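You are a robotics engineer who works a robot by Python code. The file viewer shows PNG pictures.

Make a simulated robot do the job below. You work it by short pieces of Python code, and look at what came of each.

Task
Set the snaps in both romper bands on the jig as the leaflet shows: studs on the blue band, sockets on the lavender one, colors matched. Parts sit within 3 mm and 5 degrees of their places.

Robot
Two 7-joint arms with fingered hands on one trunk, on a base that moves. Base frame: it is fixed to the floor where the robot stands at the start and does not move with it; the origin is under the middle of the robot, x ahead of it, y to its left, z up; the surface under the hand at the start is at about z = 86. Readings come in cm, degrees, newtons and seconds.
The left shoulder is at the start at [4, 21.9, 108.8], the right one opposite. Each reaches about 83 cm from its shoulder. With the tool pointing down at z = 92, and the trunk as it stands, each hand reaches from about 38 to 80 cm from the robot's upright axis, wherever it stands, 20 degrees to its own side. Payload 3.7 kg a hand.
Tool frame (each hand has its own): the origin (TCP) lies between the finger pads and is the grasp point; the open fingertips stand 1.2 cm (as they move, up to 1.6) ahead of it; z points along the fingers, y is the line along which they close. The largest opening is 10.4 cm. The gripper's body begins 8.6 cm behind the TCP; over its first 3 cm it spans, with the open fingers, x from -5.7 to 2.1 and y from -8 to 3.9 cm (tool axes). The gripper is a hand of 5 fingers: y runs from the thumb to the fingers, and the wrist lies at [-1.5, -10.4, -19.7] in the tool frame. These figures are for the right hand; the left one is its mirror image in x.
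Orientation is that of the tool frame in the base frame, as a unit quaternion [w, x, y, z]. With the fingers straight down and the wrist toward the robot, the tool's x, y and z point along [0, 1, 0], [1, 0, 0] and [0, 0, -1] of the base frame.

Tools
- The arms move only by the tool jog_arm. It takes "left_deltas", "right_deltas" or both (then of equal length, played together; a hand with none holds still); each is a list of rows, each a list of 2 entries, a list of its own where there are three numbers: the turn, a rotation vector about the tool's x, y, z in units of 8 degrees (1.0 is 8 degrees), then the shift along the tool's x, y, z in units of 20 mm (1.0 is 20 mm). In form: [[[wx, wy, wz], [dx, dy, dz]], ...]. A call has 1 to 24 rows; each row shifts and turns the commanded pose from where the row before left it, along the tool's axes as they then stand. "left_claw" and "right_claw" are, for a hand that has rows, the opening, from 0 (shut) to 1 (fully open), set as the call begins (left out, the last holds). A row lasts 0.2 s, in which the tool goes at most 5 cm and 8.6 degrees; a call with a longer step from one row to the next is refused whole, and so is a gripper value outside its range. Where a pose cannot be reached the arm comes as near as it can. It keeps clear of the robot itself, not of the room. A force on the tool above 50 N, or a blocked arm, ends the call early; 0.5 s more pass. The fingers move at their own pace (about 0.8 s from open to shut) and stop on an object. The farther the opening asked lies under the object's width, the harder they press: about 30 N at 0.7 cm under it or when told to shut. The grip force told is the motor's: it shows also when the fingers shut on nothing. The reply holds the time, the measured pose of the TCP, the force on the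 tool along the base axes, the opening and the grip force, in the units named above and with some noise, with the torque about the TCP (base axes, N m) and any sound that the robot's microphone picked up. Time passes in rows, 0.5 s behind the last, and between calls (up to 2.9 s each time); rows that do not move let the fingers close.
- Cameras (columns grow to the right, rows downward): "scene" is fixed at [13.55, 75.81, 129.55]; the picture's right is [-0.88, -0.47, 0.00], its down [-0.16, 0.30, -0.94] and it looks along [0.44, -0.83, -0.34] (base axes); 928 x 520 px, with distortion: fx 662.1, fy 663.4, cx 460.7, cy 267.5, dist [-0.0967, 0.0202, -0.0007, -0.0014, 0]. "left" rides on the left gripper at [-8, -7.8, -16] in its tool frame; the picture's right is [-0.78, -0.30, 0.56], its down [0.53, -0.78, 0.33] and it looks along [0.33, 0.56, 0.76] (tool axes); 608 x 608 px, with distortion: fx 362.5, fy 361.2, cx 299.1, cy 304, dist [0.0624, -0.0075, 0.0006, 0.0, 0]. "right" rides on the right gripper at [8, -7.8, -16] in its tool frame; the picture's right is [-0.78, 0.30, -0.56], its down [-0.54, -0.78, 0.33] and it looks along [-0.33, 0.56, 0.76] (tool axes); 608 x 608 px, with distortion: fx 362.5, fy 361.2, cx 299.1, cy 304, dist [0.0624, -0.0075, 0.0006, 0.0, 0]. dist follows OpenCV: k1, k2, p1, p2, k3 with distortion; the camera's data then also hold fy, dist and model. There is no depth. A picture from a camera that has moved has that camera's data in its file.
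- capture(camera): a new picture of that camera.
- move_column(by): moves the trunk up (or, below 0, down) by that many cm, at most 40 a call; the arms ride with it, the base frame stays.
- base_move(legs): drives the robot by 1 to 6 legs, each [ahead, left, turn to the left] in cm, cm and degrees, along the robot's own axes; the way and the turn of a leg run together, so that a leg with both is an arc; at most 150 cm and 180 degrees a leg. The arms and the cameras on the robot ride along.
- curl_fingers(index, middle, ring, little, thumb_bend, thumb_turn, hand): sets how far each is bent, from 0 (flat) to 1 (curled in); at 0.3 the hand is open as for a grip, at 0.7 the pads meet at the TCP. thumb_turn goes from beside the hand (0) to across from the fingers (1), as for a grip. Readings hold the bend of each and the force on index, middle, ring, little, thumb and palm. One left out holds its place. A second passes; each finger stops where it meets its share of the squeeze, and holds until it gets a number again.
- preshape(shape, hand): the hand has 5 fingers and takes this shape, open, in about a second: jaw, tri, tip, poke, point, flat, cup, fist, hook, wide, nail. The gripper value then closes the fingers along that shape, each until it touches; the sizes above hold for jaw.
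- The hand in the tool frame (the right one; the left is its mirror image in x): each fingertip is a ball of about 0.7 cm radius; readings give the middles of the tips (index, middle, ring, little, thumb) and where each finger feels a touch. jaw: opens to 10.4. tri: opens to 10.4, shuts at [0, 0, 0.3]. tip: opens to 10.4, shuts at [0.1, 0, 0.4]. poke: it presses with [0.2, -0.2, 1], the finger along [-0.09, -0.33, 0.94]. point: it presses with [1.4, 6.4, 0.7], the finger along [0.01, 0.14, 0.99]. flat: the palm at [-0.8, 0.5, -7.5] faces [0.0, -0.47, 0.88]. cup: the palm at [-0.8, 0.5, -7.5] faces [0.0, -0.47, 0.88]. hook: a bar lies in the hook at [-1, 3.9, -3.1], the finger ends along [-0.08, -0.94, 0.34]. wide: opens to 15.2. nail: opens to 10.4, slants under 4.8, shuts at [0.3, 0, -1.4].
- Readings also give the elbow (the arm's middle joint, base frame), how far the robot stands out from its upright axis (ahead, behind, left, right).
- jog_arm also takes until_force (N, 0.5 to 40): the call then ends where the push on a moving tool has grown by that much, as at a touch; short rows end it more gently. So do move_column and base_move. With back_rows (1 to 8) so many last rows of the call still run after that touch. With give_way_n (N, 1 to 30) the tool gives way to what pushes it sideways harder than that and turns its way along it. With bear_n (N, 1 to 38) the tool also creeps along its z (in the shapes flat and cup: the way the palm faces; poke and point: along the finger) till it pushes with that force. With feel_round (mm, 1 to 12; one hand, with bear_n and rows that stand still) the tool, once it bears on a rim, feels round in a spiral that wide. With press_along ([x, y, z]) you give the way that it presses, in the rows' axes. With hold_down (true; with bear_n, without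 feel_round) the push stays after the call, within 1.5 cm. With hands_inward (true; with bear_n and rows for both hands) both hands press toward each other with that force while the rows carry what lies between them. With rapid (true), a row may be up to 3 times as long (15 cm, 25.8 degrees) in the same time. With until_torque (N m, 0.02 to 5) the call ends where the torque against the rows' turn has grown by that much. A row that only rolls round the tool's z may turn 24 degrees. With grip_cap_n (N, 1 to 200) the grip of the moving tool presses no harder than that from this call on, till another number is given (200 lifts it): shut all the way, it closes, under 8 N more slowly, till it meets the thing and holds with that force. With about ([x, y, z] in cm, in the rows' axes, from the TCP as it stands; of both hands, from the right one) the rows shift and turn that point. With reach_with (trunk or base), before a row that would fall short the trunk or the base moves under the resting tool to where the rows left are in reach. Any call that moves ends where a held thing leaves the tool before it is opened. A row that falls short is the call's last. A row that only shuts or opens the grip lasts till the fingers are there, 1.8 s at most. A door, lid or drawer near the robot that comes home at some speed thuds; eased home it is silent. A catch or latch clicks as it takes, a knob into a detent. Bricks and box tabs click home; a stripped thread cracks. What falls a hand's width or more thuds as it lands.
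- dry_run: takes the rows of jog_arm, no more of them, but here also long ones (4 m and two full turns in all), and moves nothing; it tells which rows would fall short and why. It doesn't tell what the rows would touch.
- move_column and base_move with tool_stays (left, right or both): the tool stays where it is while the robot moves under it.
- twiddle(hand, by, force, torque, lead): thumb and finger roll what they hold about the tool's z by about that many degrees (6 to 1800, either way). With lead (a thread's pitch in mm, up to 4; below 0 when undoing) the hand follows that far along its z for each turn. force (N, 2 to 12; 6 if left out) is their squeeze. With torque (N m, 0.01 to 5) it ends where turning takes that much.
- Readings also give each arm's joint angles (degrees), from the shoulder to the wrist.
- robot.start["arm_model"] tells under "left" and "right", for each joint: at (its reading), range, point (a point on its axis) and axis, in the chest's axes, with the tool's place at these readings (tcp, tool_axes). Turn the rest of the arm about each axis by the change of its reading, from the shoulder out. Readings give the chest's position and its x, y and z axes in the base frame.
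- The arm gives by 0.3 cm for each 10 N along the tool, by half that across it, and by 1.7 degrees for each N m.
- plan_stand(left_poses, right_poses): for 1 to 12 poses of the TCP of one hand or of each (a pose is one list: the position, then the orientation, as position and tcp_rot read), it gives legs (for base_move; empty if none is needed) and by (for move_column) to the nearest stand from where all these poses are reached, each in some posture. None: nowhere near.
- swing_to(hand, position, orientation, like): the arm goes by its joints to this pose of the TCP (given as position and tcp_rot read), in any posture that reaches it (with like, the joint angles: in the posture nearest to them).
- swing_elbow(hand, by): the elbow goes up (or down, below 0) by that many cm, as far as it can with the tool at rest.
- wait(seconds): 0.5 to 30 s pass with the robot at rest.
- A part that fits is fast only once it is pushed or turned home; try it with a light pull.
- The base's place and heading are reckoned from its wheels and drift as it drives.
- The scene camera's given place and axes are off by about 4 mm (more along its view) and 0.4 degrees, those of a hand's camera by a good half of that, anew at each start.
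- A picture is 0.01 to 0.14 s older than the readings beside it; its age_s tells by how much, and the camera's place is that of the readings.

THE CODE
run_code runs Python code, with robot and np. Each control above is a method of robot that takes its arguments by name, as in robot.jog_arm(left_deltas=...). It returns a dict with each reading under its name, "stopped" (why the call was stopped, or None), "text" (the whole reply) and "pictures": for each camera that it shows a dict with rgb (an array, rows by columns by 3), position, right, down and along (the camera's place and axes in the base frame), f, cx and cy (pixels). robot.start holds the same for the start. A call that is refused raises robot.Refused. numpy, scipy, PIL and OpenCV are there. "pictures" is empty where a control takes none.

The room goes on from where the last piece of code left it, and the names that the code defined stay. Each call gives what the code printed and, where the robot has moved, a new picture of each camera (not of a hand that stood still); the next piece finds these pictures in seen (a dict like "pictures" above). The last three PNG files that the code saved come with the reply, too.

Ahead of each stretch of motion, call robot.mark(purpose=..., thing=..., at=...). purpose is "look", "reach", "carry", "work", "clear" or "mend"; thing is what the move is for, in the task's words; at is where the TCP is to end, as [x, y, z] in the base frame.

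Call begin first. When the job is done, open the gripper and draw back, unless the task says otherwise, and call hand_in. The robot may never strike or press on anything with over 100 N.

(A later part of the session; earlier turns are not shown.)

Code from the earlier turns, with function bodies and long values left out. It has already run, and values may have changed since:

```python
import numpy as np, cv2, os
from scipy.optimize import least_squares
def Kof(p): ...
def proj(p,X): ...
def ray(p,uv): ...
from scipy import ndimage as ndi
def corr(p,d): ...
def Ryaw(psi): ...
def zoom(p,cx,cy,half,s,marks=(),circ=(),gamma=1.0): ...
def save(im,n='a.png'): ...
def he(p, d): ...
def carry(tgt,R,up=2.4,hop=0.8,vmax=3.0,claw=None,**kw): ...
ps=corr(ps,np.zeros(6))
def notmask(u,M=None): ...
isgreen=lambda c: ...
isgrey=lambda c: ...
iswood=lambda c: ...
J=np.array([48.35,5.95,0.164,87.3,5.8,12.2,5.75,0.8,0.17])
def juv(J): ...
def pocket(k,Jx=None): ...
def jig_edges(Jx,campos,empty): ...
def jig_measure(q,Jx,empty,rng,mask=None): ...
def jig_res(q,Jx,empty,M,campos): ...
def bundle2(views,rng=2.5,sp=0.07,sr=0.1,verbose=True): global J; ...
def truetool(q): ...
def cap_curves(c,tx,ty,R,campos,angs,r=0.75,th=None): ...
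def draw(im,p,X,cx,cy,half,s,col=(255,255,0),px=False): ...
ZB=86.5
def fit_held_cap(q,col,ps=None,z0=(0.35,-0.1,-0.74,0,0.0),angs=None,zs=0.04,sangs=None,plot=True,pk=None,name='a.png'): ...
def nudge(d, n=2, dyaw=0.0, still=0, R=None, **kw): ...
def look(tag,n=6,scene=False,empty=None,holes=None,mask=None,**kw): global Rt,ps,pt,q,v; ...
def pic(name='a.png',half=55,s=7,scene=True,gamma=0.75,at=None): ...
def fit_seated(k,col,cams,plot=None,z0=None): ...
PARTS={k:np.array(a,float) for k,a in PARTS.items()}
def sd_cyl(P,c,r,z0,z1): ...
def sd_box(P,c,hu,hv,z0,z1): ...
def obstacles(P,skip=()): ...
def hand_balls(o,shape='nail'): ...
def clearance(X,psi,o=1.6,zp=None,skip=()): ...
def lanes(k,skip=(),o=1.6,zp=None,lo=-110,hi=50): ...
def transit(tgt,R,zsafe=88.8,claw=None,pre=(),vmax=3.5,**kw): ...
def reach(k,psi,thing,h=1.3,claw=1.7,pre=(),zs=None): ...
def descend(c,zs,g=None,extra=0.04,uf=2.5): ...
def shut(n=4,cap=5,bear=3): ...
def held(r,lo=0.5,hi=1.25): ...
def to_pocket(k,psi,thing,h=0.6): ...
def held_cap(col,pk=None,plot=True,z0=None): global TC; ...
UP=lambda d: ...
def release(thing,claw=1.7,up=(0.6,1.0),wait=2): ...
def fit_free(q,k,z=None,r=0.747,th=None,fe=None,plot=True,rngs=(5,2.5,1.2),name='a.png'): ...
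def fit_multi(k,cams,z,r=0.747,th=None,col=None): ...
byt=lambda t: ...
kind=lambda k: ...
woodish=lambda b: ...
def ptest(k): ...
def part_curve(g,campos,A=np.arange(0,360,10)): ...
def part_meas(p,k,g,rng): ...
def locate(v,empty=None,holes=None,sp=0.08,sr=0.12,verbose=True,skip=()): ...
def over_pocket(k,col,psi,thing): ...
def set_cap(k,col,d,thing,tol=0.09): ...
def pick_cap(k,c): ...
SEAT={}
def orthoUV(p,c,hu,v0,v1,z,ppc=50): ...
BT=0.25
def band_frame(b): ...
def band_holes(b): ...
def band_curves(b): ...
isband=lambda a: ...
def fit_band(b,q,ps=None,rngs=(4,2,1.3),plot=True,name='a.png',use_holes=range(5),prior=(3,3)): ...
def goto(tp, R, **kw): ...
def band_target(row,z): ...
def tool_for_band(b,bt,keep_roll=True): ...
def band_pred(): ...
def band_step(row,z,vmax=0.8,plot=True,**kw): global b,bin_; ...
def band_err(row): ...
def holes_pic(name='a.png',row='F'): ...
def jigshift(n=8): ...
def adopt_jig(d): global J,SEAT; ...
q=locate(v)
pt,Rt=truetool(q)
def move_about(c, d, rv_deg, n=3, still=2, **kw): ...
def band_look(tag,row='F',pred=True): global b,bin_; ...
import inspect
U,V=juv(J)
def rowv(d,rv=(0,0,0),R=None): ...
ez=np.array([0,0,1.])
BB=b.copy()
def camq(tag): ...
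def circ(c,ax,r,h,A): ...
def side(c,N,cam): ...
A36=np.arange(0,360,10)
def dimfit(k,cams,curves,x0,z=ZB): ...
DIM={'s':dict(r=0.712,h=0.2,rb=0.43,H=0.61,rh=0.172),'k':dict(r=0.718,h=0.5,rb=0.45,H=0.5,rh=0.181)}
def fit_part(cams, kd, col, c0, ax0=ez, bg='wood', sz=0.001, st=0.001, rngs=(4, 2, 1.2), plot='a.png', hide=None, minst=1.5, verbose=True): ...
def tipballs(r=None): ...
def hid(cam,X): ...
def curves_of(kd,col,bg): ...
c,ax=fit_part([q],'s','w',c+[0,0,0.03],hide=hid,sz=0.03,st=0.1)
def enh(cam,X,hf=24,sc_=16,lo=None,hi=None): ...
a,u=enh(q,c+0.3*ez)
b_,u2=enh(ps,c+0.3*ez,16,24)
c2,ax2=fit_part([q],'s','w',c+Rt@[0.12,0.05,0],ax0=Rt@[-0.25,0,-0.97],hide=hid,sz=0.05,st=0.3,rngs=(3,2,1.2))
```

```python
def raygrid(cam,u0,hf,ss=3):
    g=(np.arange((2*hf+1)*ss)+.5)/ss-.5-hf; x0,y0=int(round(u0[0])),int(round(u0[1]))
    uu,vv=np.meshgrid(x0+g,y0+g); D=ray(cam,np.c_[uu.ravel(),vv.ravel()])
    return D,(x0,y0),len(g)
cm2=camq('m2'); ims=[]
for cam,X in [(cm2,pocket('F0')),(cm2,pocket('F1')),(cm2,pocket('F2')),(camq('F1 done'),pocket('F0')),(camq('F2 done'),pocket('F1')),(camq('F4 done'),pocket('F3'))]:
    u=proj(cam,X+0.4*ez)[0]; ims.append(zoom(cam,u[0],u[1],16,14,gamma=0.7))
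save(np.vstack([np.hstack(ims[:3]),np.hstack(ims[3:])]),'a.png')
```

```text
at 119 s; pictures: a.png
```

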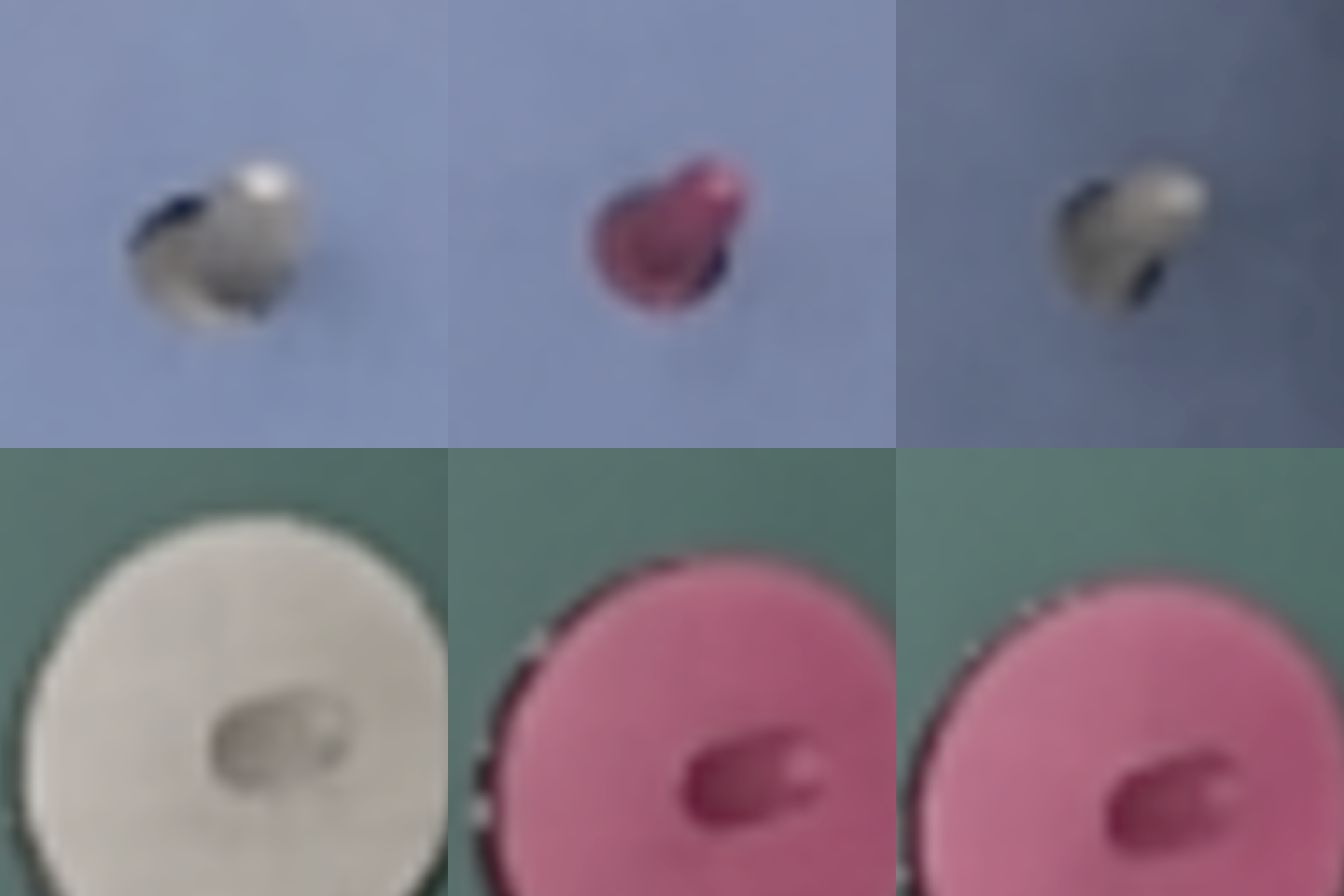

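```python
PR=dict(r0=0.15,h1=0.6,h2=0.75,r2=0.065)
def prong_masks(cam,D,n,xy,hxy,P,zb,ss=3,sig=0.75):
    o=cam['position']; hs=np.r_[np.linspace(0.0,P['h1'],7),np.linspace(P['h1'],P['h2'],5)[1:]]; rs=np.interp(hs,[P['h1'],P['h2']],[P['r0'],P['r2']])
    px=np.linalg.norm(np.r_[xy,zb]-o)/cam['f']/ss
    sm=lambda d: np.clip(0.5-d/(1.5*px),0,1)
    def disc(c,z,r):
        t=(z-o[2])/D[:,2]; return np.hypot(o[0]+t*D[:,0]-c[0],o[1]+t*D[:,1]-c[1])-r
    hole=sm(disc(hxy,zb+BT,0.235)); hh=np.linspace(0,P['h2'],26); rr=np.interp(hh,hs,rs)
    dd=np.array([disc(xy,zb+h,r) for h,r in zip(hh,rr)])
    up=sm(dd[hh>=BT-.01].min(0)); pr=np.maximum(up,sm(dd.min(0))*hole); top=sm(dd[-1]); cone=sm(dd[hh>=P['h1']].min(0))
    M=[pr,hole*(1-pr),top,cone]
    return np.array([ndi.gaussian_filter(m.reshape(n,n),sig*ss).reshape(n//ss,ss,n//ss,ss).mean((1,3)).ravel() for m in M])
def fit_prong(cams,xy0,hxy0,free=(),plot=None,hf=10,verbose=True,hs=0.03):
    dat=[]
    for cam in cams:
        h_=hf if cam['rgb'].shape[1]==608 else 6
        u=proj(cam,np.r_[xy0,J[3]+0.45])[0]; D,(x0,y0),n=raygrid(cam,u,h_); im=cam['rgb'][y0-h_:y0+h_+1,x0-h_:x0+h_+1].reshape(-1,3).astype(float)
        g=np.arange(-h_,h_+1)/h_; gx,gy=np.meshgrid(g,g); dat.append((cam,D,n,im,np.array([np.ones(gx.size),gx.ravel(),gy.ravel()])))
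    out={}
    def f(x):
        P=dict(PR); P.update({k:x[4+i] for i,k in enumerate(free)}); o=[]
        for j,(cam,D,n,im,Bg) in enumerate(dat):
            A=np.vstack([prong_masks(cam,D,n,x[:2],x[2:4],P,J[3]),Bg]).T; lam=np.diag([1e-3,1e-2,.05,.05,0,0,0])
            w=np.linalg.solve(A.T@A+lam,A.T@im); e=A@w-im; out[j]=A@w
            o.append(np.c_[e.mean(1)*0.5,(e[:,0]-e[:,2]),(e[:,0]-e[:,1])*.5].ravel()/3)
        return np.concatenate(o+[(x[2:4]-hxy0)/hs])
    s=least_squares(f,np.r_[xy0,hxy0,[PR[k] for k in free]],diff_step=None,x_scale=0.05,loss='soft_l1',jac='2-point'); x=s.x; f(x)
    if verbose: print('prong',np.round(x[:2],3).tolist(),'hole',np.round(x[2:4],3).tolist(),'rel',np.round(x[:2]-x[2:4],3).tolist(),dict(zip(free,np.round(x[4:],3))),'rms %.2f'%np.sqrt(np.mean(s.fun**2)))
    if plot:
        ims=[]
        for j,(cam,D,n,im,Bg) in enumerate(dat):
            m=n//3; ims.append(np.vstack([cv2.resize(np.clip(a,0,255).reshape(m,m,3).astype(np.uint8),(300,300),interpolation=cv2.INTER_CUBIC) for a in (im,out[j])]))
        save(np.hstack(ims),plot)
    return x
Hh=band_holes(BB); qd=camq('sw0 down'); qa=camq('sw0 above')
for i in range(3):
    h=Hh[i,:2]; g0=h+0.07*(0.45*U+0.89*V)[:2]
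    fit_prong([cm2],g0,h); fit_prong([ps],g0,h); x=fit_prong([cm2,ps]+([qd] if i==2 else []),g0,h,free=('h2','r2'),plot='abc'[i]+'.png'); print('   pocket',pocket('F%d'%i)[:2])
for i in range(2,5):
    h=Hh[i,:2]; g0=h+0.07*(0.45*U+0.89*V)[:2]
    fit_prong([qd],g0,h); fit_prong([ps],g0,h); fit_prong([qd,ps],g0,h);  print('   pocket',pocket('F%d'%i)[:2])
```

```text
prong [50.11, 14.709] hole [49.998, 14.757] rel [0.112, -0.048] {} rms 1.02
prong [50.066, 14.626] hole [49.874, 14.836] rel [0.192, -0.21] {} rms 0.36
prong [50.102, 14.706] hole [49.996, 14.758] rel [0.105, -0.052] {'h2': np.float64(0.792), 'r2': np.float64(0.049)} rms 0.90
   pocket [50.05 14.74]
prong [50.789, 10.603] hole [50.681, 10.623] rel [0.108, -0.02] {} rms 0.77
prong [50.816, 10.41] hole [50.572, 10.7] rel [0.244, -0.29] {} rms 0.44
Traceback (most recent call last):
  File "code94", line 38, in <module>
    fit_prong([cm2],g0,h); fit_prong([ps],g0,h); x=fit_prong([cm2,ps]+([qd] if i==2 else []),g0,h,free=('h2','r2'),plot='abc'[i]+'.png'); print('   pocket',pocket('F%d'%i)[:2])
                                                   ~~~~~~~~~^^^^^^^^^^^^^^^^^^^^^^^^^^^^^^^^^^^^^^^^^^^^^^^^^^^^^^^^^^^^^^^^^^^^^^^^^^^^
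  File "code94", line 27, in fit_prong
    s=least_squares(f,np.r_[xy0,hxy0,[PR[k] for k in free]],diff_step=None,x_scale=0.05,loss='soft_l1',jac='2-point'); x=s.x; f(x)
  File "code94", line 23, in f
    A=np.vstack([prong_masks(cam,D,n,x[:2],x[2:4],P,J[3]),Bg]).T; lam=np.diag([1e-3,1e-2,.05,.05,0,0,0])
                 ~~~~~~~~~~~^^^^^^^^^^^^^^^^^^^^^^^^^^^^^
  File "code94", line 10, in prong_masks
    up=sm(dd[hh>=BT-.01].min(0)); pr=np.maximum(up,sm(dd.min(0))*hole); top=sm(dd[-1]); cone=sm(dd[hh>=P['h1']].min(0))
                                                                                                ~~~~~~~~~~~~~~~~~~~^^^
ValueError: zero-size array to reduction operation minimum which has no identity
at 119 s; pictures: a.png
```

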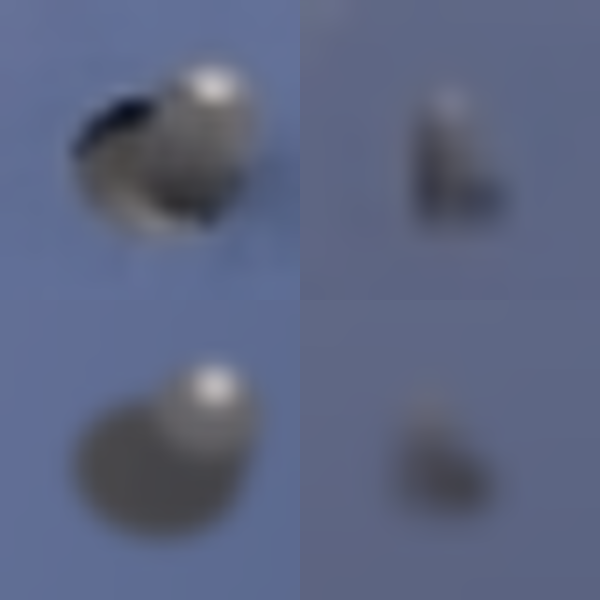

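```python
del PARTS['sw0']
PRONG={k:SEAT[k][:2].copy() for k in SEAT}; PRONG['F0']=np.array([50.10,14.71]); PRONG['F1']=np.array([50.78,10.59])
STUDG=np.array([0.40,-0.2,-0.53]); ZT=J[3]+0.76
def to_prong(k,psi,thing,g,h=1.6):
    R=Ryaw(psi); tgt=np.r_[PRONG[k],ZT+h]-R@g
    robot.mark(purpose='carry',thing=thing,at=[float(a) for a in tgt-[0,0,h+0.5]])
    return carry(tgt,R,up=2.6,hop=0.6)
r=to_prong('F0',-50,'white stud',STUDG)
look('F0 stud above',n=10,scene=True); pic('b.png',half=40,s=10)
```

```text
t 121.6 pos [49.8, 14.56, 88.87] F [-0.7, -0.6, 0.1] M [0.03, 0.01, -0.03] open 0.75 grip 3.5 ff [4.5, 0.0, 0.0, 0.0, 4.9, 0.0] tips [0.27, 1.08, -1.29] [0.32, -1.45, -1.57] q [108.5, 15.6, -111.9, 101.1, -98.9, 98.9, -40.1] stopped None
    right_touch : [[0.2, 0.5, -0.81], None, None, None, [0.22, -0.78, -0.84]]
    right joints allow a turn about the tool's z of : [240.0, -110.0]
locate n 50 5 11 rms 0.49 [0.127, -0.234, 0.06, 0.096, 0.091, -0.129]
tool [49.847, 14.541, 88.753] yaw -49.6 tilt [-0.21  0.16]
at 122 s; pictures: scene, right, b.png
```

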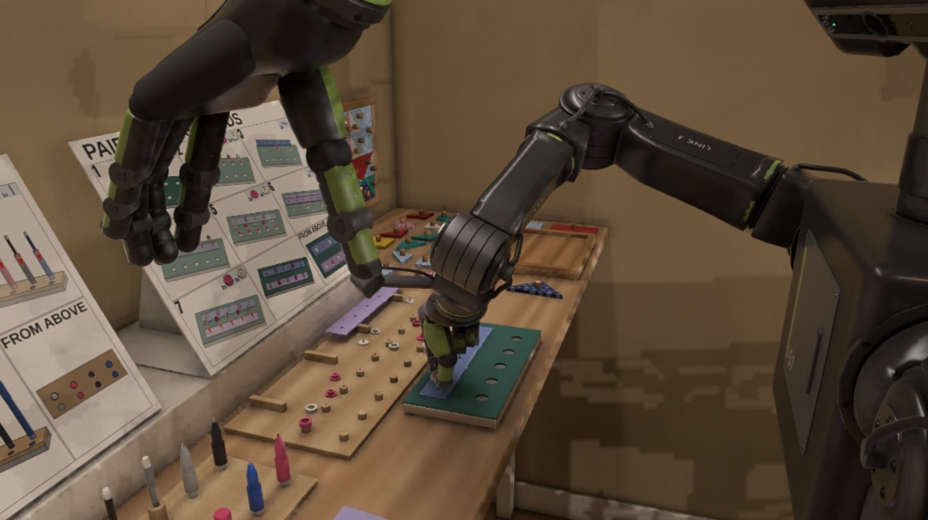

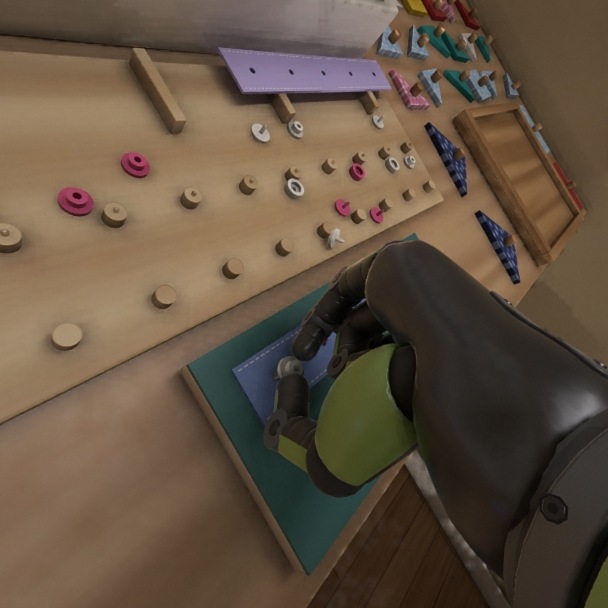

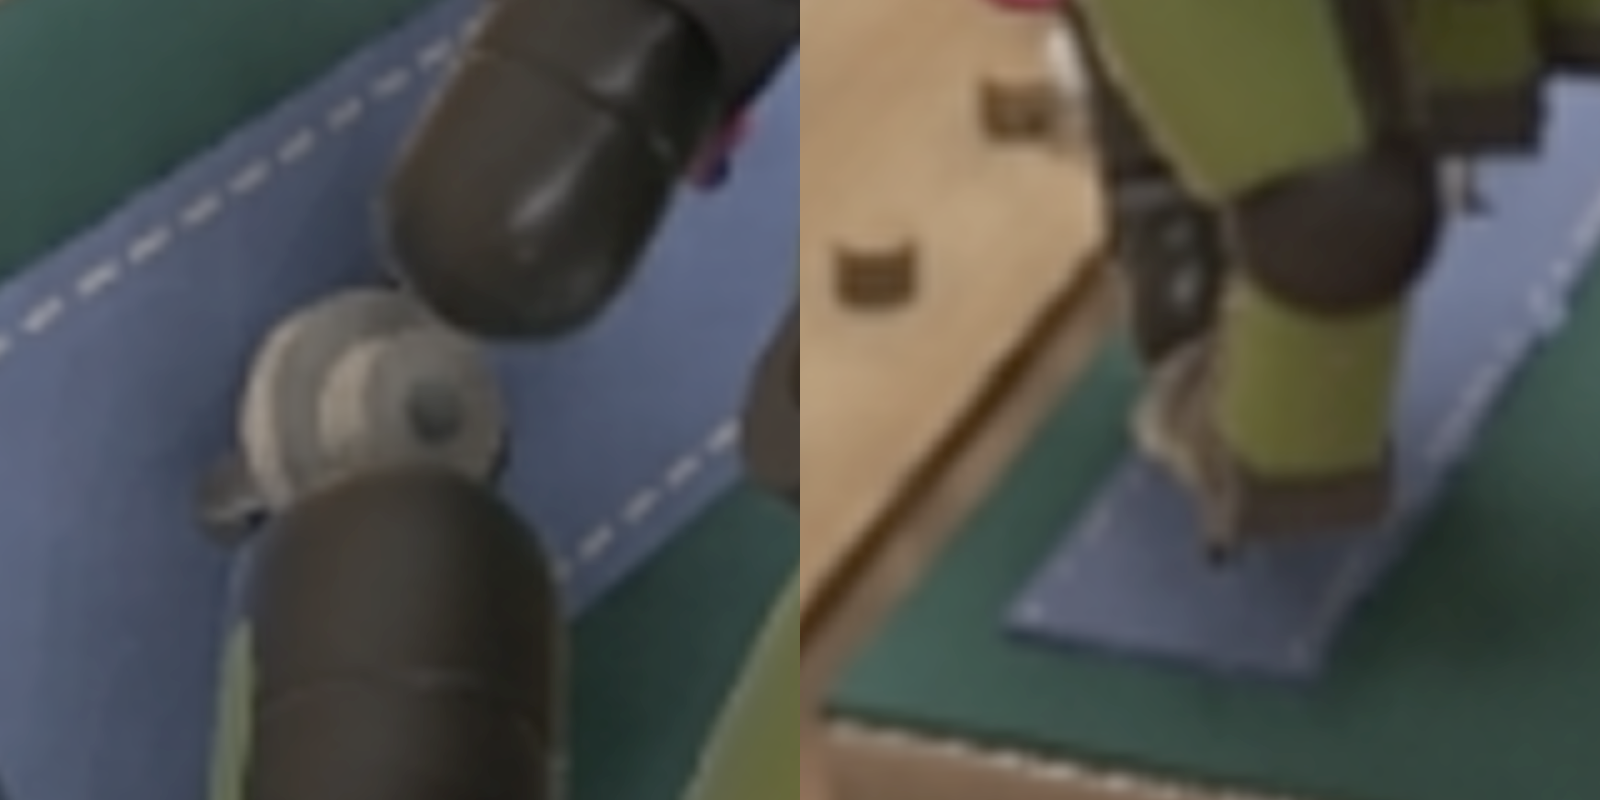

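```python
def part_masks(cam,D,n,c,ax,kd,ss=3,sig=0.6):
    P=DIM[kd]; e1=np.cross([0,1.,0],ax); e1/=np.linalg.norm(e1); M=np.c_[e1,np.cross(ax,e1),ax]
    o=(cam['position']-c)@M; d=D@M; px=np.linalg.norm(o)/cam['f']/ss; sm=lambda a: np.clip(0.5-a/(1.5*px),0,1)
    def xy(z): t=(z-o[2])/d[:,2]; return o[0]+t*d[:,0],o[1]+t*d[:,1]
    def disc(z,r): return np.hypot(*xy(z))-r
    def cyl(z0,z1,r):
        a=np.array(xy(z0)); e=np.array(xy(z1))-a; t=np.clip(-(a*e).sum(0)/(e*e).sum(0),0,1); return np.hypot(*(a+t*e))-r
    X0,Y0=xy(P['h'])
    if kd=='s':
        hole=sm(disc(P['H'],P['rh'])); bt=sm(disc(P['H'],P['rb'])); bs=sm(cyl(P['h'],P['H'],P['rb'])); ft=sm(disc(P['h'],P['r'])); fs=sm(cyl(0,P['h'],P['r']))
        R_=[hole,bt*(1-hole),bs*(1-bt),ft*(1-bs),fs*(1-ft)*(1-bs)]; al=np.maximum(bs,fs)
    else:
        cup=sm(disc(P['h'],P['rb'])); fl=sm(disc(0.2,P['rb']))*cup; hole=sm(disc(0.2,P['rh']))*cup; ft=sm(disc(P['h'],P['r'])); fs=sm(cyl(0,P['h'],P['r']))
        R_=[hole,fl*(1-hole),cup*(1-fl),ft*(1-cup),fs*(1-ft)]; al=fs
    R_=R_+[1-al]; R_=R_+[m*g for m in R_[1:] for g in (X0,Y0)]
    return np.array([ndi.gaussian_filter(m.reshape(n,n),sig*ss).reshape(n//ss,ss,n//ss,ss).mean((1,3)).ravel() for m in R_]),al
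def fit_render(cams,kd,c0,ax0=ez,sz=0.02,st=0.1,plot='a.png',hide=True,excl=(),verbose=True,margin=0.3):
    x=np.r_[c0,0,0.]; ax0=np.array(ax0,float); axof=lambda x:(lambda a:a/np.linalg.norm(a))(ax0+[x[3],x[4],0]); out={}
    for it in range(2):
        dat=[]
        for cam in cams:
            u=proj(cam,x[:3]+0.3*ez)[0]; h_=int(np.abs(proj(cam,circ(x[:3],ez,1.15,0.3,A36)[0])-u).max())+2
            D,(x0,y0),n=raygrid(cam,u,h_); im=cam['rgb'][y0-h_:y0+h_+1,x0-h_:x0+h_+1].reshape(-1,3).astype(float); m=n//3
            al=part_masks(cam,D,n,x[:3],axof(x),kd)[1].reshape(m,3,m,3).mean((1,3))>0.3
            ok=(ndi.distance_transform_edt(~al)<=(4 if it==0 else 2.5)).ravel(); Dc=D.reshape(m,3,m,3,3)[:,1,:,1].reshape(-1,3); o=cam['position']
            t=(x[2]+0.1-o[2])/Dc[:,2]; Xp=o+t[:,None]*Dc
            if hide: ok&=~hid(cam,Xp)
            for c_,r_ in excl: ok&=np.linalg.norm(np.cross(c_-o,Dc),axis=1)>r_
            dat.append((cam,D,n,im,ok))
        def f(x):
            o=[]
            for j,(cam,D,n,im,ok) in enumerate(dat):
                A=part_masks(cam,D,n,x[:3],axof(x),kd)[0].T; B=A[ok]; w=np.linalg.solve(B.T@B+np.diag([1e-4]*6+[0.3]*10),B.T@im[ok]); e=B@w-im[ok]; out[j]=A@w
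                o.append(np.c_[e.mean(1),(e[:,0]-e[:,2])*.7,(e[:,0]-e[:,1])*.5].ravel()/(0.06*im[ok].mean()))
            return np.concatenate(o+[[(x[2]-c0[2])/sz],x[3:]/st])
        s=least_squares(f,x,x_scale=0.05,loss='soft_l1',diff_step=None); x=s.x; f(x)
    sd=np.sqrt(np.diag(np.linalg.inv(s.jac.T@s.jac)))
    if verbose: print('part',np.round(x[:3],3).tolist(),'axis',np.round(np.degrees(axof(x)[:2]),1).tolist(),'sd',np.round(sd,3).tolist(),'rms %.2f'%np.sqrt(np.mean(s.fun**2)),'in tool',np.round(Rt.T@(x[:3]-pt),3).tolist(),np.round(np.degrees(Rt.T@axof(x))[:2],1).tolist())
    if plot:
        ims=[]
        for j,(cam,D,n,im,ok) in enumerate(dat):
            m=n//3; g=255/np.percentile(im[ok],99.5)*0.9
            ims+=[cv2.resize(np.clip(a*g,0,255).reshape(m,m,3).astype(np.uint8),(400,400),interpolation=cv2.INTER_CUBIC) for a in (im,np.where(ok[:,None],out[j],im*0.5))]
        save(np.hstack(ims),plot)
    return x[:3],axof(x)
import time; t0=time.time()
ex=[(np.r_[PRONG['F0'],J[3]+h],0.33) for h in (0.25,0.5)]
c,ax=fit_render([q],'s',pt+Rt@STUDG,excl=ex); print(time.time()-t0)
c,ax=fit_render([q],'s',pt+Rt@STUDG,excl=ex,sz=0.3,st=0.3,plot=None)
c,ax=fit_render([q,ps],'s',pt+Rt@STUDG,excl=ex,sz=0.3,st=0.3,plot='b.png')
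u=proj(q,np.r_[PRONG['F0'],J[3]+.4])[0]; a=zoom(q,u[0],u[1],18,20,gamma=0.6)
draw(a,q,circ(np.r_[PRONG['F0'],J[3]],ez,0.15,0.25,A36[::2])[0],u[0],u[1],18,20); draw(a,q,circ(np.r_[49.998,14.757,J[3]],ez,0.235,0.25,A36)[0],u[0],u[1],18,20,(0,255,255)); draw(a,q,np.r_[PRONG['F0'],ZT],u[0],u[1],18,20,(255,0,0)); save(a,'c.png')
```

```text
part [50.004, 15.08, 89.428] axis [-0.5, 0.0] sd [0.003, 0.05, 0.069, 0.007, 0.009] rms 1.13 in tool [0.469, -0.312, -0.674] [-0.4, -0.6]
2.317044973373413
part [50.008, 15.269, 89.696] axis [-0.1, -0.3] sd [0.003, 0.048, 0.067, 0.007, 0.009] rms 1.14 in tool [0.594, -0.454, -0.941] [-0.3, -0.1]
part [49.998, 14.915, 89.193] axis [-0.8, 0.7] sd [0.003, 0.017, 0.023, 0.008, 0.01] rms 1.12 in tool [0.357, -0.189, -0.439] [-0.2, -1.3]
at 122 s; pictures: a.png, b.png, c.png
```

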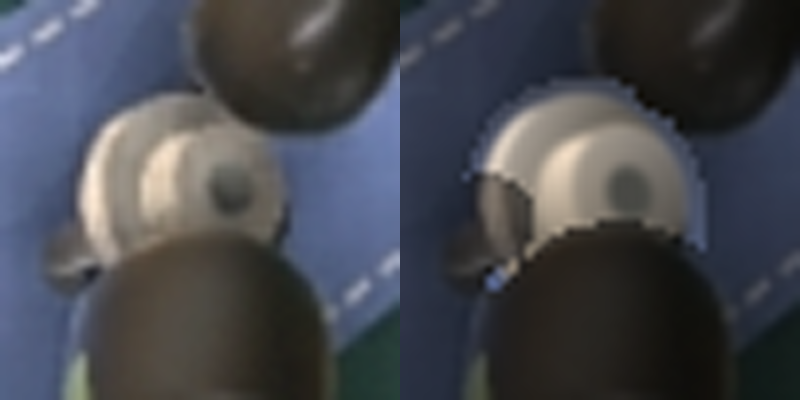

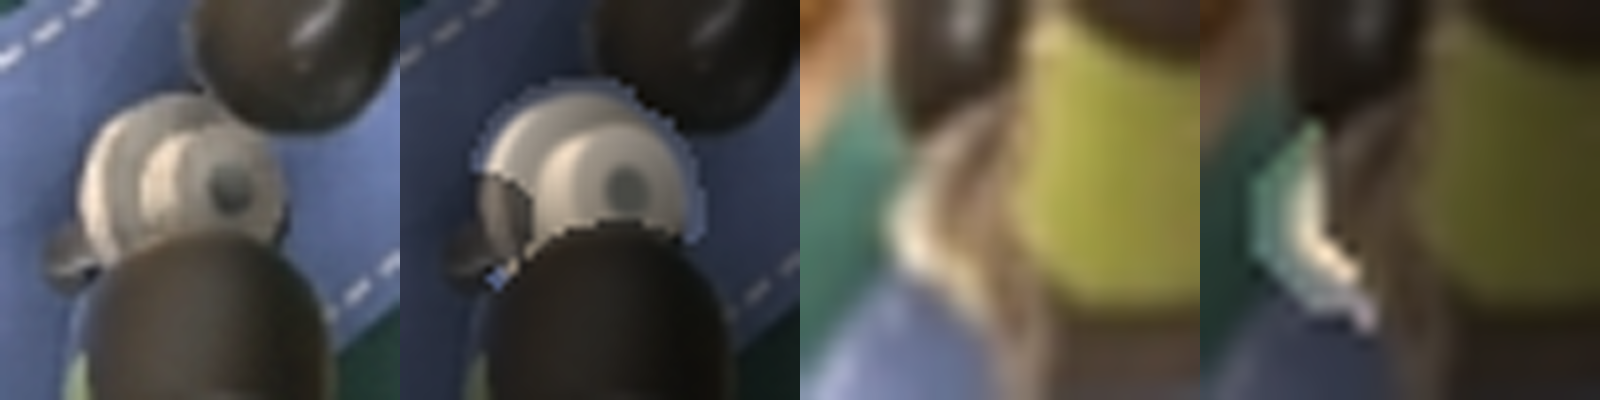

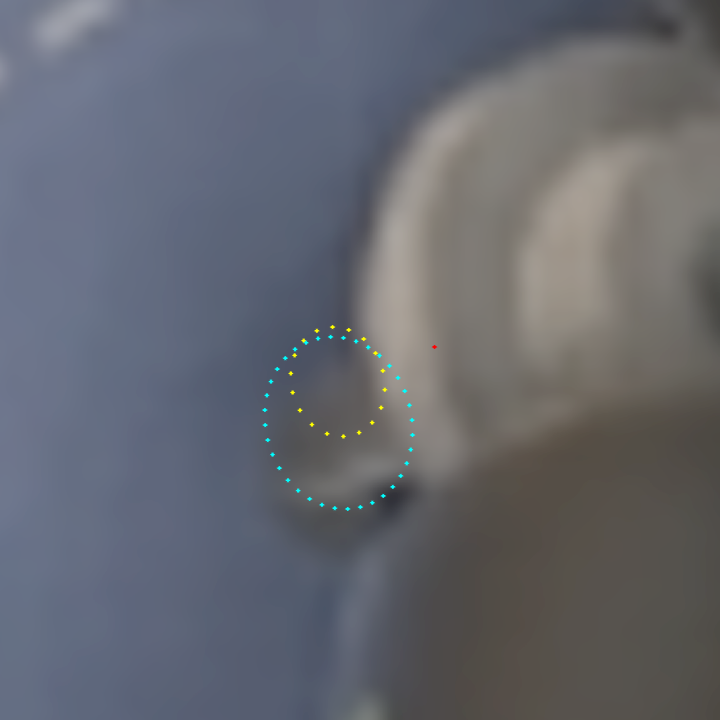

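```python
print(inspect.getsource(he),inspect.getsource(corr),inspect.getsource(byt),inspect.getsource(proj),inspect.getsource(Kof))
q2=camq('F0 stud above'); print(q2['position']-q['position'],q2['along']-q['along'],BT)
X=band_holes(BB)[0]; print(X); u=proj(cm2,X)[0]; print(u, ray(cm2,u)[0],(X-cm2['position'])/np.linalg.norm(X-cm2['position']))
a=zoom(cm2,u[0],u[1],18,20,gamma=0.6); draw(a,cm2,circ(X,ez,0.235,0,A36)[0],u[0],u[1],18,20); draw(a,cm2,circ(np.r_[49.998,14.757,J[3]],ez,0.235,0.25,A36)[0],u[0],u[1],18,20,(0,255,255)); save(a,'c.png')
```

```text
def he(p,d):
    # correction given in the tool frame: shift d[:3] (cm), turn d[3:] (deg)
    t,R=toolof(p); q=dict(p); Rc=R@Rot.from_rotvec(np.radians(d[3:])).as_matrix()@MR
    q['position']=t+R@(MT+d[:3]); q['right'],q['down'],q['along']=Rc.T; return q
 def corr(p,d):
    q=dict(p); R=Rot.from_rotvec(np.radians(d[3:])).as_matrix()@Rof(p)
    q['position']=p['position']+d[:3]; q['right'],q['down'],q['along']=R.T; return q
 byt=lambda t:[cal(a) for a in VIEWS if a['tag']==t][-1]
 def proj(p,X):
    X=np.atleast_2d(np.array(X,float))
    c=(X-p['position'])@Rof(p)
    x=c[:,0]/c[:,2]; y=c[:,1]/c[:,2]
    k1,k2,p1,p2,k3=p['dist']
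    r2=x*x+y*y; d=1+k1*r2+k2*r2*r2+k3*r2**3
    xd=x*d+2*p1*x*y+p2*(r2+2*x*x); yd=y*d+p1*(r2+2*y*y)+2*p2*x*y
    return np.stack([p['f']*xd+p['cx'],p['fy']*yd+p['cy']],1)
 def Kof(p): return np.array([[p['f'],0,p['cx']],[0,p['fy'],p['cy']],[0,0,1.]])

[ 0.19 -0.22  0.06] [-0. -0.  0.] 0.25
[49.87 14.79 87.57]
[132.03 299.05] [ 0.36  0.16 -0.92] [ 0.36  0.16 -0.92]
at 122 s; pictures: c.png
```

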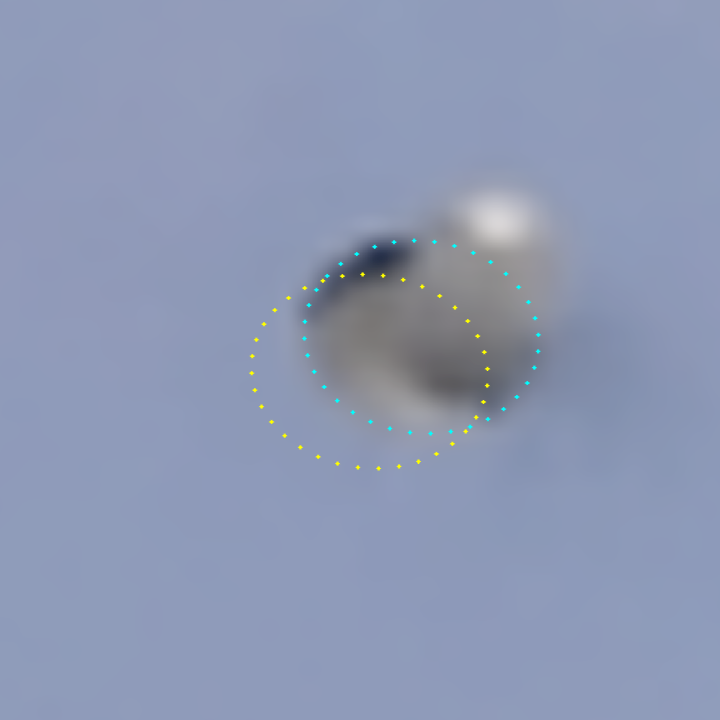

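```python
camq=byt; print(camq('F0 stud above')['position']-q['position'])
cams=[camq(t) for t in ('sw0 above','sw0 down','p2 down','w3 down','p2 above','w3 above','F0 stud above')]
for k in ['sp0','sp1']:
    x=dimfit(k,cams,[(0,1,'R',0.5,1),(0,1,'pink',-0.7,-0.05),(2,3,'R',0.4,1),(4,3,'dark',-1,1)],[0.7,0.2,0.42,0.6,0.18])
for k,z in [('kw0',ZB),('kp1',ZB+0.8)]:
    x=dimfit(k,cams[:-1],[(0,1,'lum' if k=='kw0' else 'pink',-1,1 if k=='kw0' else -0.1),(2,1,'dark',-1,1),(3,4,'dark',-1,1)],[0.75,0.5,0.46,0.19,0.18],z)
cm2=camq('m2'); qd=camq('sw0 down'); ps0=None
for i in range(3):
    h=Hh[i,:2]; g0=h+0.07*(0.45*U+0.89*V)[:2]
    fit_prong([cm2],g0,h); x=fit_prong([cm2],g0,h,free=('r2',),plot='abc'[i]+'.png'); print('   pocket',pocket('F%d'%i)[:2],'band hole',h)
for i in range(2,5):
    h=Hh[i,:2]; g0=h+0.07*(0.45*U+0.89*V)[:2]
    fit_prong([qd],g0,h); print('   pocket',pocket('F%d'%i)[:2],'band hole',h)
```

```text
[0. 0. 0.]
sp0 [61.711, 20.766, 0.713, 0.199, 0.428, 0.609, 0.177] rms 0.55
sp1 [63.767, 17.245, 0.713, 0.202, 0.426, 0.611, 0.174] rms 0.41
kw0 [61.471, 24.778, 0.72, 0.514, 0.455, 0.182, 0.214] rms 0.66
kp1 [59.294, 28.311, 0.714, 0.513, 0.455, 0.183, 0.207] rms 0.96
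prong [49.965, 14.733] hole [49.857, 14.782] rel [0.108, -0.049] {} rms 1.00
prong [49.967, 14.733] hole [49.857, 14.782] rel [0.11, -0.049] {'r2': np.float64(0.05)} rms 1.00
   pocket [50.05 14.74] band hole [49.87 14.79]
prong [50.635, 10.636] hole [50.53, 10.656] rel [0.105, -0.02] {} rms 0.75
prong [50.627, 10.637] hole [50.53, 10.656] rel [0.098, -0.019] {'r2': np.float64(0.096)} rms 0.75
   pocket [50.73 10.59] band hole [50.56 10.65]
prong [51.328, 6.519] hole [51.22, 6.511] rel [0.109, 0.007] {} rms 0.60
prong [51.319, 6.526] hole [51.22, 6.511] rel [0.098, 0.015] {'r2': np.float64(0.09)} rms 0.59
   pocket [51.41  6.45] band hole [51.24  6.5 ]
prong [51.325, 6.451] hole [51.27, 6.535] rel [0.055, -0.084] {} rms 0.66
   pocket [51.41  6.45] band hole [51.24  6.5 ]
prong [52.035, 2.259] hole [51.949, 2.392] rel [0.086, -0.132] {} rms 0.66
   pocket [52.1   2.31] band hole [51.93  2.36]
prong [52.697, -1.925] hole [52.645, -1.763] rel [0.052, -0.163] {} rms 1.99
   pocket [52.78 -1.84] band hole [52.61 -1.78]
at 122 s; pictures: a.png, b.png, c.png
```

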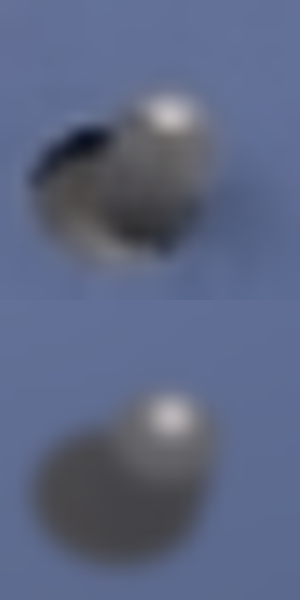

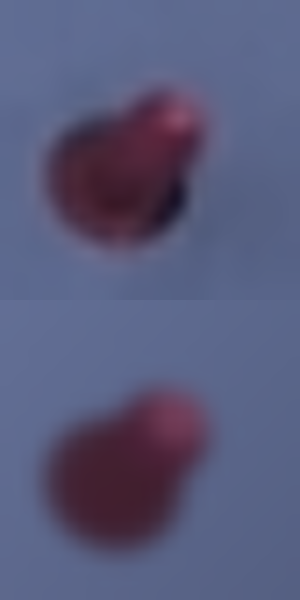

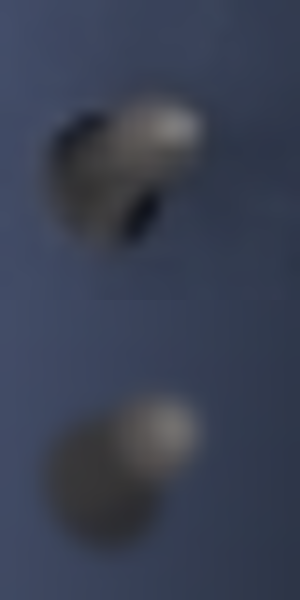

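```python
DIM={'s':dict(r=0.713,h=0.2,rb=0.427,H=0.61,rh=0.176),'k':dict(r=0.718,h=0.512,rb=0.455,H=0.512,rh=0.182)}; ZB2=ZB
PR.update(h1=0.65,h2=0.80,r2=0.06); ZT=J[3]+0.80
for i in range(5):
    h=Hh[i,:2]; g0=h+0.07*(0.45*U+0.89*V)[:2]
    x=fit_prong([cm2] if i<2 else [cm2,qd] if i==2 else [qd],g0,h); PRONG['F%d'%i]=x[:2].copy()
def fit_render(cams,kd,c0,ax0=ez,sz=0.002,st=0.1,plot='a.png',hide=True,excl=(),verbose=True,flat=False):
    x=np.r_[c0,0,0.]; ax0=np.array(ax0,float); axof=lambda x:(lambda a:a/np.linalg.norm(a))(ax0+[x[3],x[4],0]); out={}
    rob=lambda e: np.sign(e)*np.sqrt(2*(np.sqrt(1+e*e)-1))
    for it in range(2):
        dat=[]
        for cam in cams:
            u=proj(cam,x[:3]+0.3*ez)[0]; h_=int(np.abs(proj(cam,circ(x[:3],ez,1.15,0.3,A36)[0])-u).max())+2
            D,(x0,y0),n=raygrid(cam,u,h_); im=cam['rgb'][y0-h_:y0+h_+1,x0-h_:x0+h_+1].reshape(-1,3).astype(float); m=n//3
            al=part_masks(cam,D,n,x[:3],axof(x),kd)[1].reshape(m,3,m,3).mean((1,3))>0.3
            ok=(ndi.distance_transform_edt(~al)<=(4 if it==0 else 2.5)).ravel(); Dc=D.reshape(m,3,m,3,3)[:,1,:,1].reshape(-1,3); o=cam['position']
            t=(x[2]+0.1-o[2])/Dc[:,2]; Xp=o+t[:,None]*Dc
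            if hide: ok&=~hid(cam,Xp)
            for c_,r_ in excl: ok&=(np.linalg.norm(np.cross(c_-o,Dc),axis=1)>r_)|ndi.binary_erosion(al,iterations=1).ravel()
            dat.append((cam,D,n,im,ok))
        def f(x):
            o=[]
            for j,(cam,D,n,im,ok) in enumerate(dat):
                A=part_masks(cam,D,n,x[:3],axof(x),kd)[0].T; B=A[ok]; w=np.linalg.solve(B.T@B+np.diag([1e-4]*6+[0.3]*10),B.T@im[ok]); e=B@w-im[ok]; out[j]=A@w
                o.append(rob(np.c_[e.mean(1),(e[:,0]-e[:,2])*.7,(e[:,0]-e[:,1])*.5].ravel()/(0.06*im[ok].mean()))*0.4)
            return np.concatenate(o+[[(x[2]-c0[2])/sz],x[3:]/(1e-3 if flat else st)])
        s=least_squares(f,x,x_scale=0.05); x=s.x; f(x)
    if verbose: print('part',np.round(x[:3],3).tolist(),'axis',np.round(np.degrees(axof(x)[:2]),1).tolist(),'rms %.2f'%(np.sqrt(np.mean(s.fun**2))/.4),'in tool',np.round(Rt.T@(x[:3]-pt),3).tolist(),np.round(np.degrees(Rt.T@axof(x))[:2],1).tolist())
    if plot:
        ims=[]
        for j,(cam,D,n,im,ok) in enumerate(dat):
            m=n//3; g=255/np.percentile(im[ok],99.5)*0.9
            ims+=[cv2.resize(np.clip(a*g,0,255).reshape(m,m,3).astype(np.uint8),(400,400),interpolation=cv2.INTER_CUBIC) for a in (im,np.where(ok[:,None],out[j],im*0.5))]
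        save(np.hstack(ims),plot)
    return x[:3],axof(x)
STUDG=np.array([0.37,-0.19,-0.46])
ex=[(np.r_[PRONG['F0'],J[3]+h],0.36) for h in (0.25,0.5)]
c,ax=fit_render([q],'s',pt+Rt@STUDG,excl=ex)
fit_render([q,ps],'s',pt+Rt@STUDG,excl=ex,sz=0.1,plot=None)
print(PRONG['F0']-c[:2], c[2]-ZT)
u=proj(q,np.r_[PRONG['F0'],J[3]+.4])[0]; a=zoom(q,u[0],u[1],18,20,gamma=0.6)
draw(a,q,circ(np.r_[PRONG['F0'],J[3]],ez,0.15,0.25,A36[::2])[0],u[0],u[1],18,20); draw(a,q,circ(np.r_[49.857,14.782,J[3]],ez,0.235,0.25,A36)[0],u[0],u[1],18,20,(0,255,255)); draw(a,q,np.r_[PRONG['F0'],ZT],u[0],u[1],18,20,(255,0,0)); save(a,'c.png')
```

```text
prong [49.947, 14.726] hole [49.857, 14.782] rel [0.09, -0.056] {} rms 1.01
prong [50.616, 10.639] hole [50.53, 10.656] rel [0.086, -0.017] {} rms 0.75
prong [51.348, 6.504] hole [51.232, 6.518] rel [0.116, -0.014] {} rms 0.68
prong [52.065, 2.332] hole [51.951, 2.389] rel [0.114, -0.057] {} rms 0.68
prong [52.742, -1.795] hole [52.644, -1.761] rel [0.098, -0.034] {} rms 1.99
part [49.997, 14.918, 89.214] axis [-0.1, 0.3] rms 0.77 in tool [0.359, -0.192, -0.46] [0.1, -0.5]
part [49.997, 14.91, 89.202] axis [-0.0, 0.4] rms 0.77 in tool [0.353, -0.185, -0.448] [0.2, -0.6]
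[-0.05 -0.19] 1.0719488875698744
at 122 s; pictures: a.png, c.png
```

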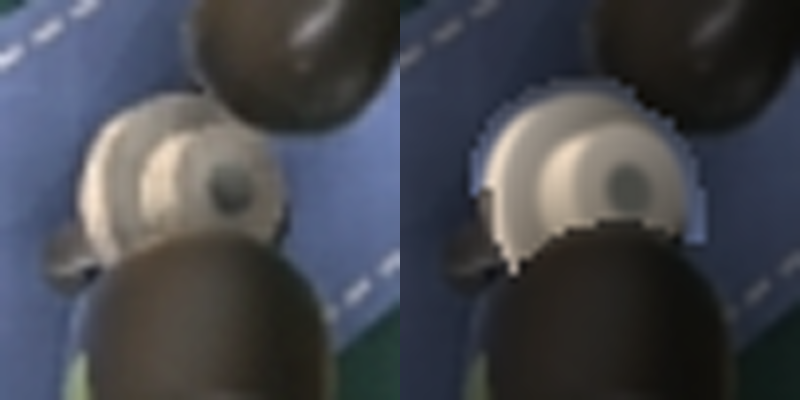

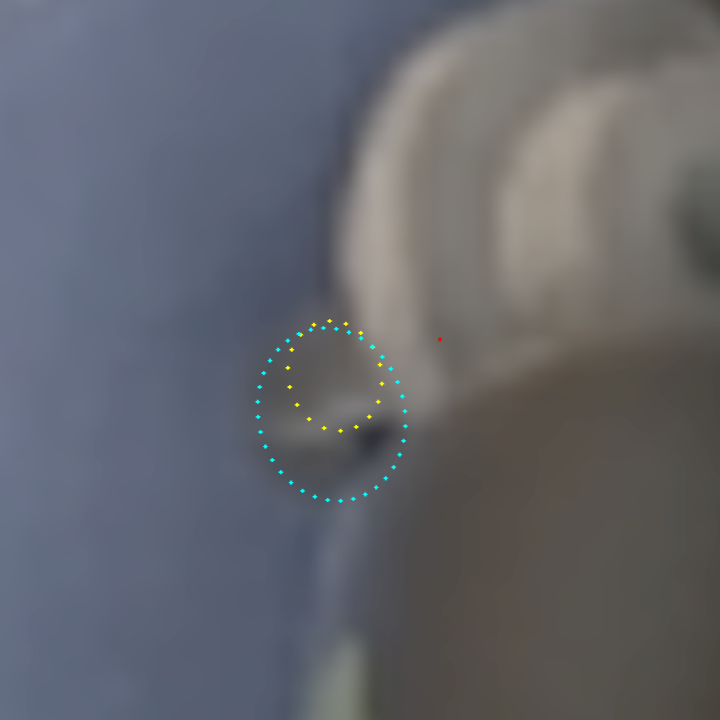

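```python
def held_part(k,kd,g,plot='a.png',zt=None):
    ex=[(np.r_[PRONG[k],J[3]+h],0.36) for h in (0.25,0.5)]
    c,ax=fit_render([q],kd,pt+Rt@g,excl=ex,plot=plot); d=np.r_[PRONG[k]-c[:2],ZT-c[2]]; print('  to tip',np.round(d,3)); return c,ax,d
r=nudge(np.r_[PRONG['F0']-c[:2],ZT+0.2-c[2]],until_force=3)
look('F0 stud low',n=10); c,ax,d=held_part('F0','s',STUDG)
```

```text
t 122.3 pos [49.74, 14.11, 88.05] F [0.1, 0.4, -0.1] M [-0.01, -0.01, 0.01] open 0.75 grip 4.4 ff [4.4, 0.0, 0.0, 0.0, 4.8, 0.1] tips [0.27, 1.08, -1.29] [0.32, -1.45, -1.57] q [107.7, 15.9, -112.6, 101.5, -99.8, 98.3, -39.4] stopped None
    right_touch : [[0.25, 0.52, -0.83], None, None, None, [0.19, -0.81, -0.82]]
    right joints allow a turn about the tool's z of : [240.0, -110.0]
locate n 60 5 11 rms 0.41 [0.181, -0.006, -0.007, -0.05, 0.05, -0.051]
tool [49.816, 14.185, 87.87] yaw -49.66 tilt [-0.23  0.14]
part [49.976, 14.581, 88.33] axis [-2.0, -1.3] rms 0.67 in tool [0.377, -0.2, -0.46] [-2.4, -0.5]
  to tip [-0.03  0.14 -0.19]
at 122 s; pictures: scene, right, a.png
```

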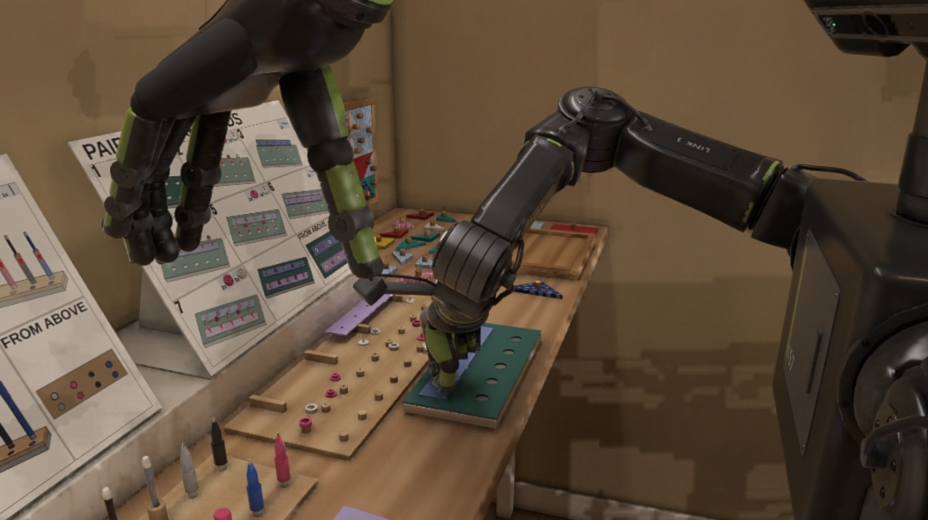

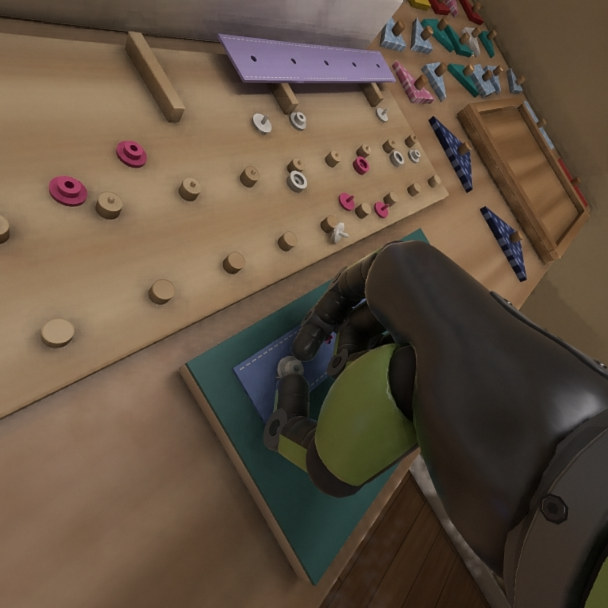

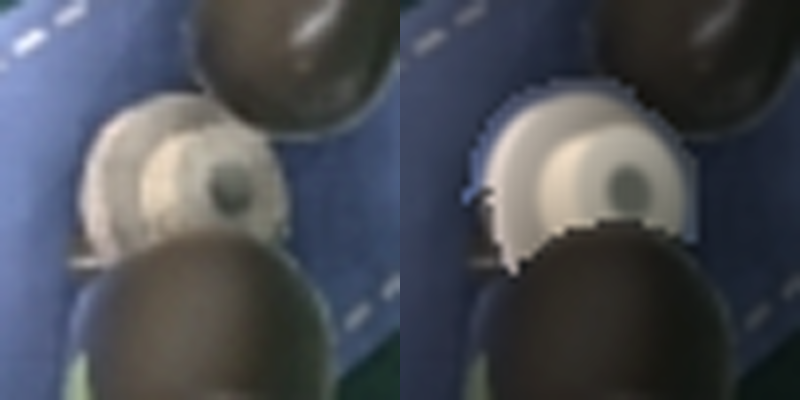

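```python
STUDG=np.array([0.365,-0.195,-0.46]); c=pt+Rt@STUDG
r=nudge(np.r_[PRONG['F0']-c[:2],-0.1],n=1,until_force=3)
look('F0 stud low2',n=10); c,ax,d=held_part('F0','s',STUDG)
```

```text
t 122.9 pos [49.61, 14.32, 87.84] F [-0.2, -0.2, 0.5] M [-0.01, 0.02, 0.0] open 0.75 grip 4.1 ff [4.5, 0.0, 0.0, 0.0, 4.9, 0.1] tips [0.27, 1.08, -1.29] [0.32, -1.45, -1.57] q [107.6, 15.6, -112.6, 101.4, -99.8, 98.3, -39.2] stopped None
    right_touch : [[0.13, 0.46, -0.86], None, None, None, [0.16, -0.82, -0.78]]
    right joints allow a turn about the tool's z of : [240.0, -110.0]
locate n 59 5 11 rms 0.38 [0.092, -0.031, 0.015, -0.04, -0.067, -0.052]
tool [49.743, 14.359, 87.791] yaw -49.61 tilt [-0.2   0.14]
part [49.903, 14.754, 88.252] axis [-2.6, -1.6] rms 0.70 in tool [0.378, -0.199, -0.46] [-3.1, -0.7]
  to tip [ 0.04 -0.03 -0.11]
at 123 s; pictures: scene, a.png
```

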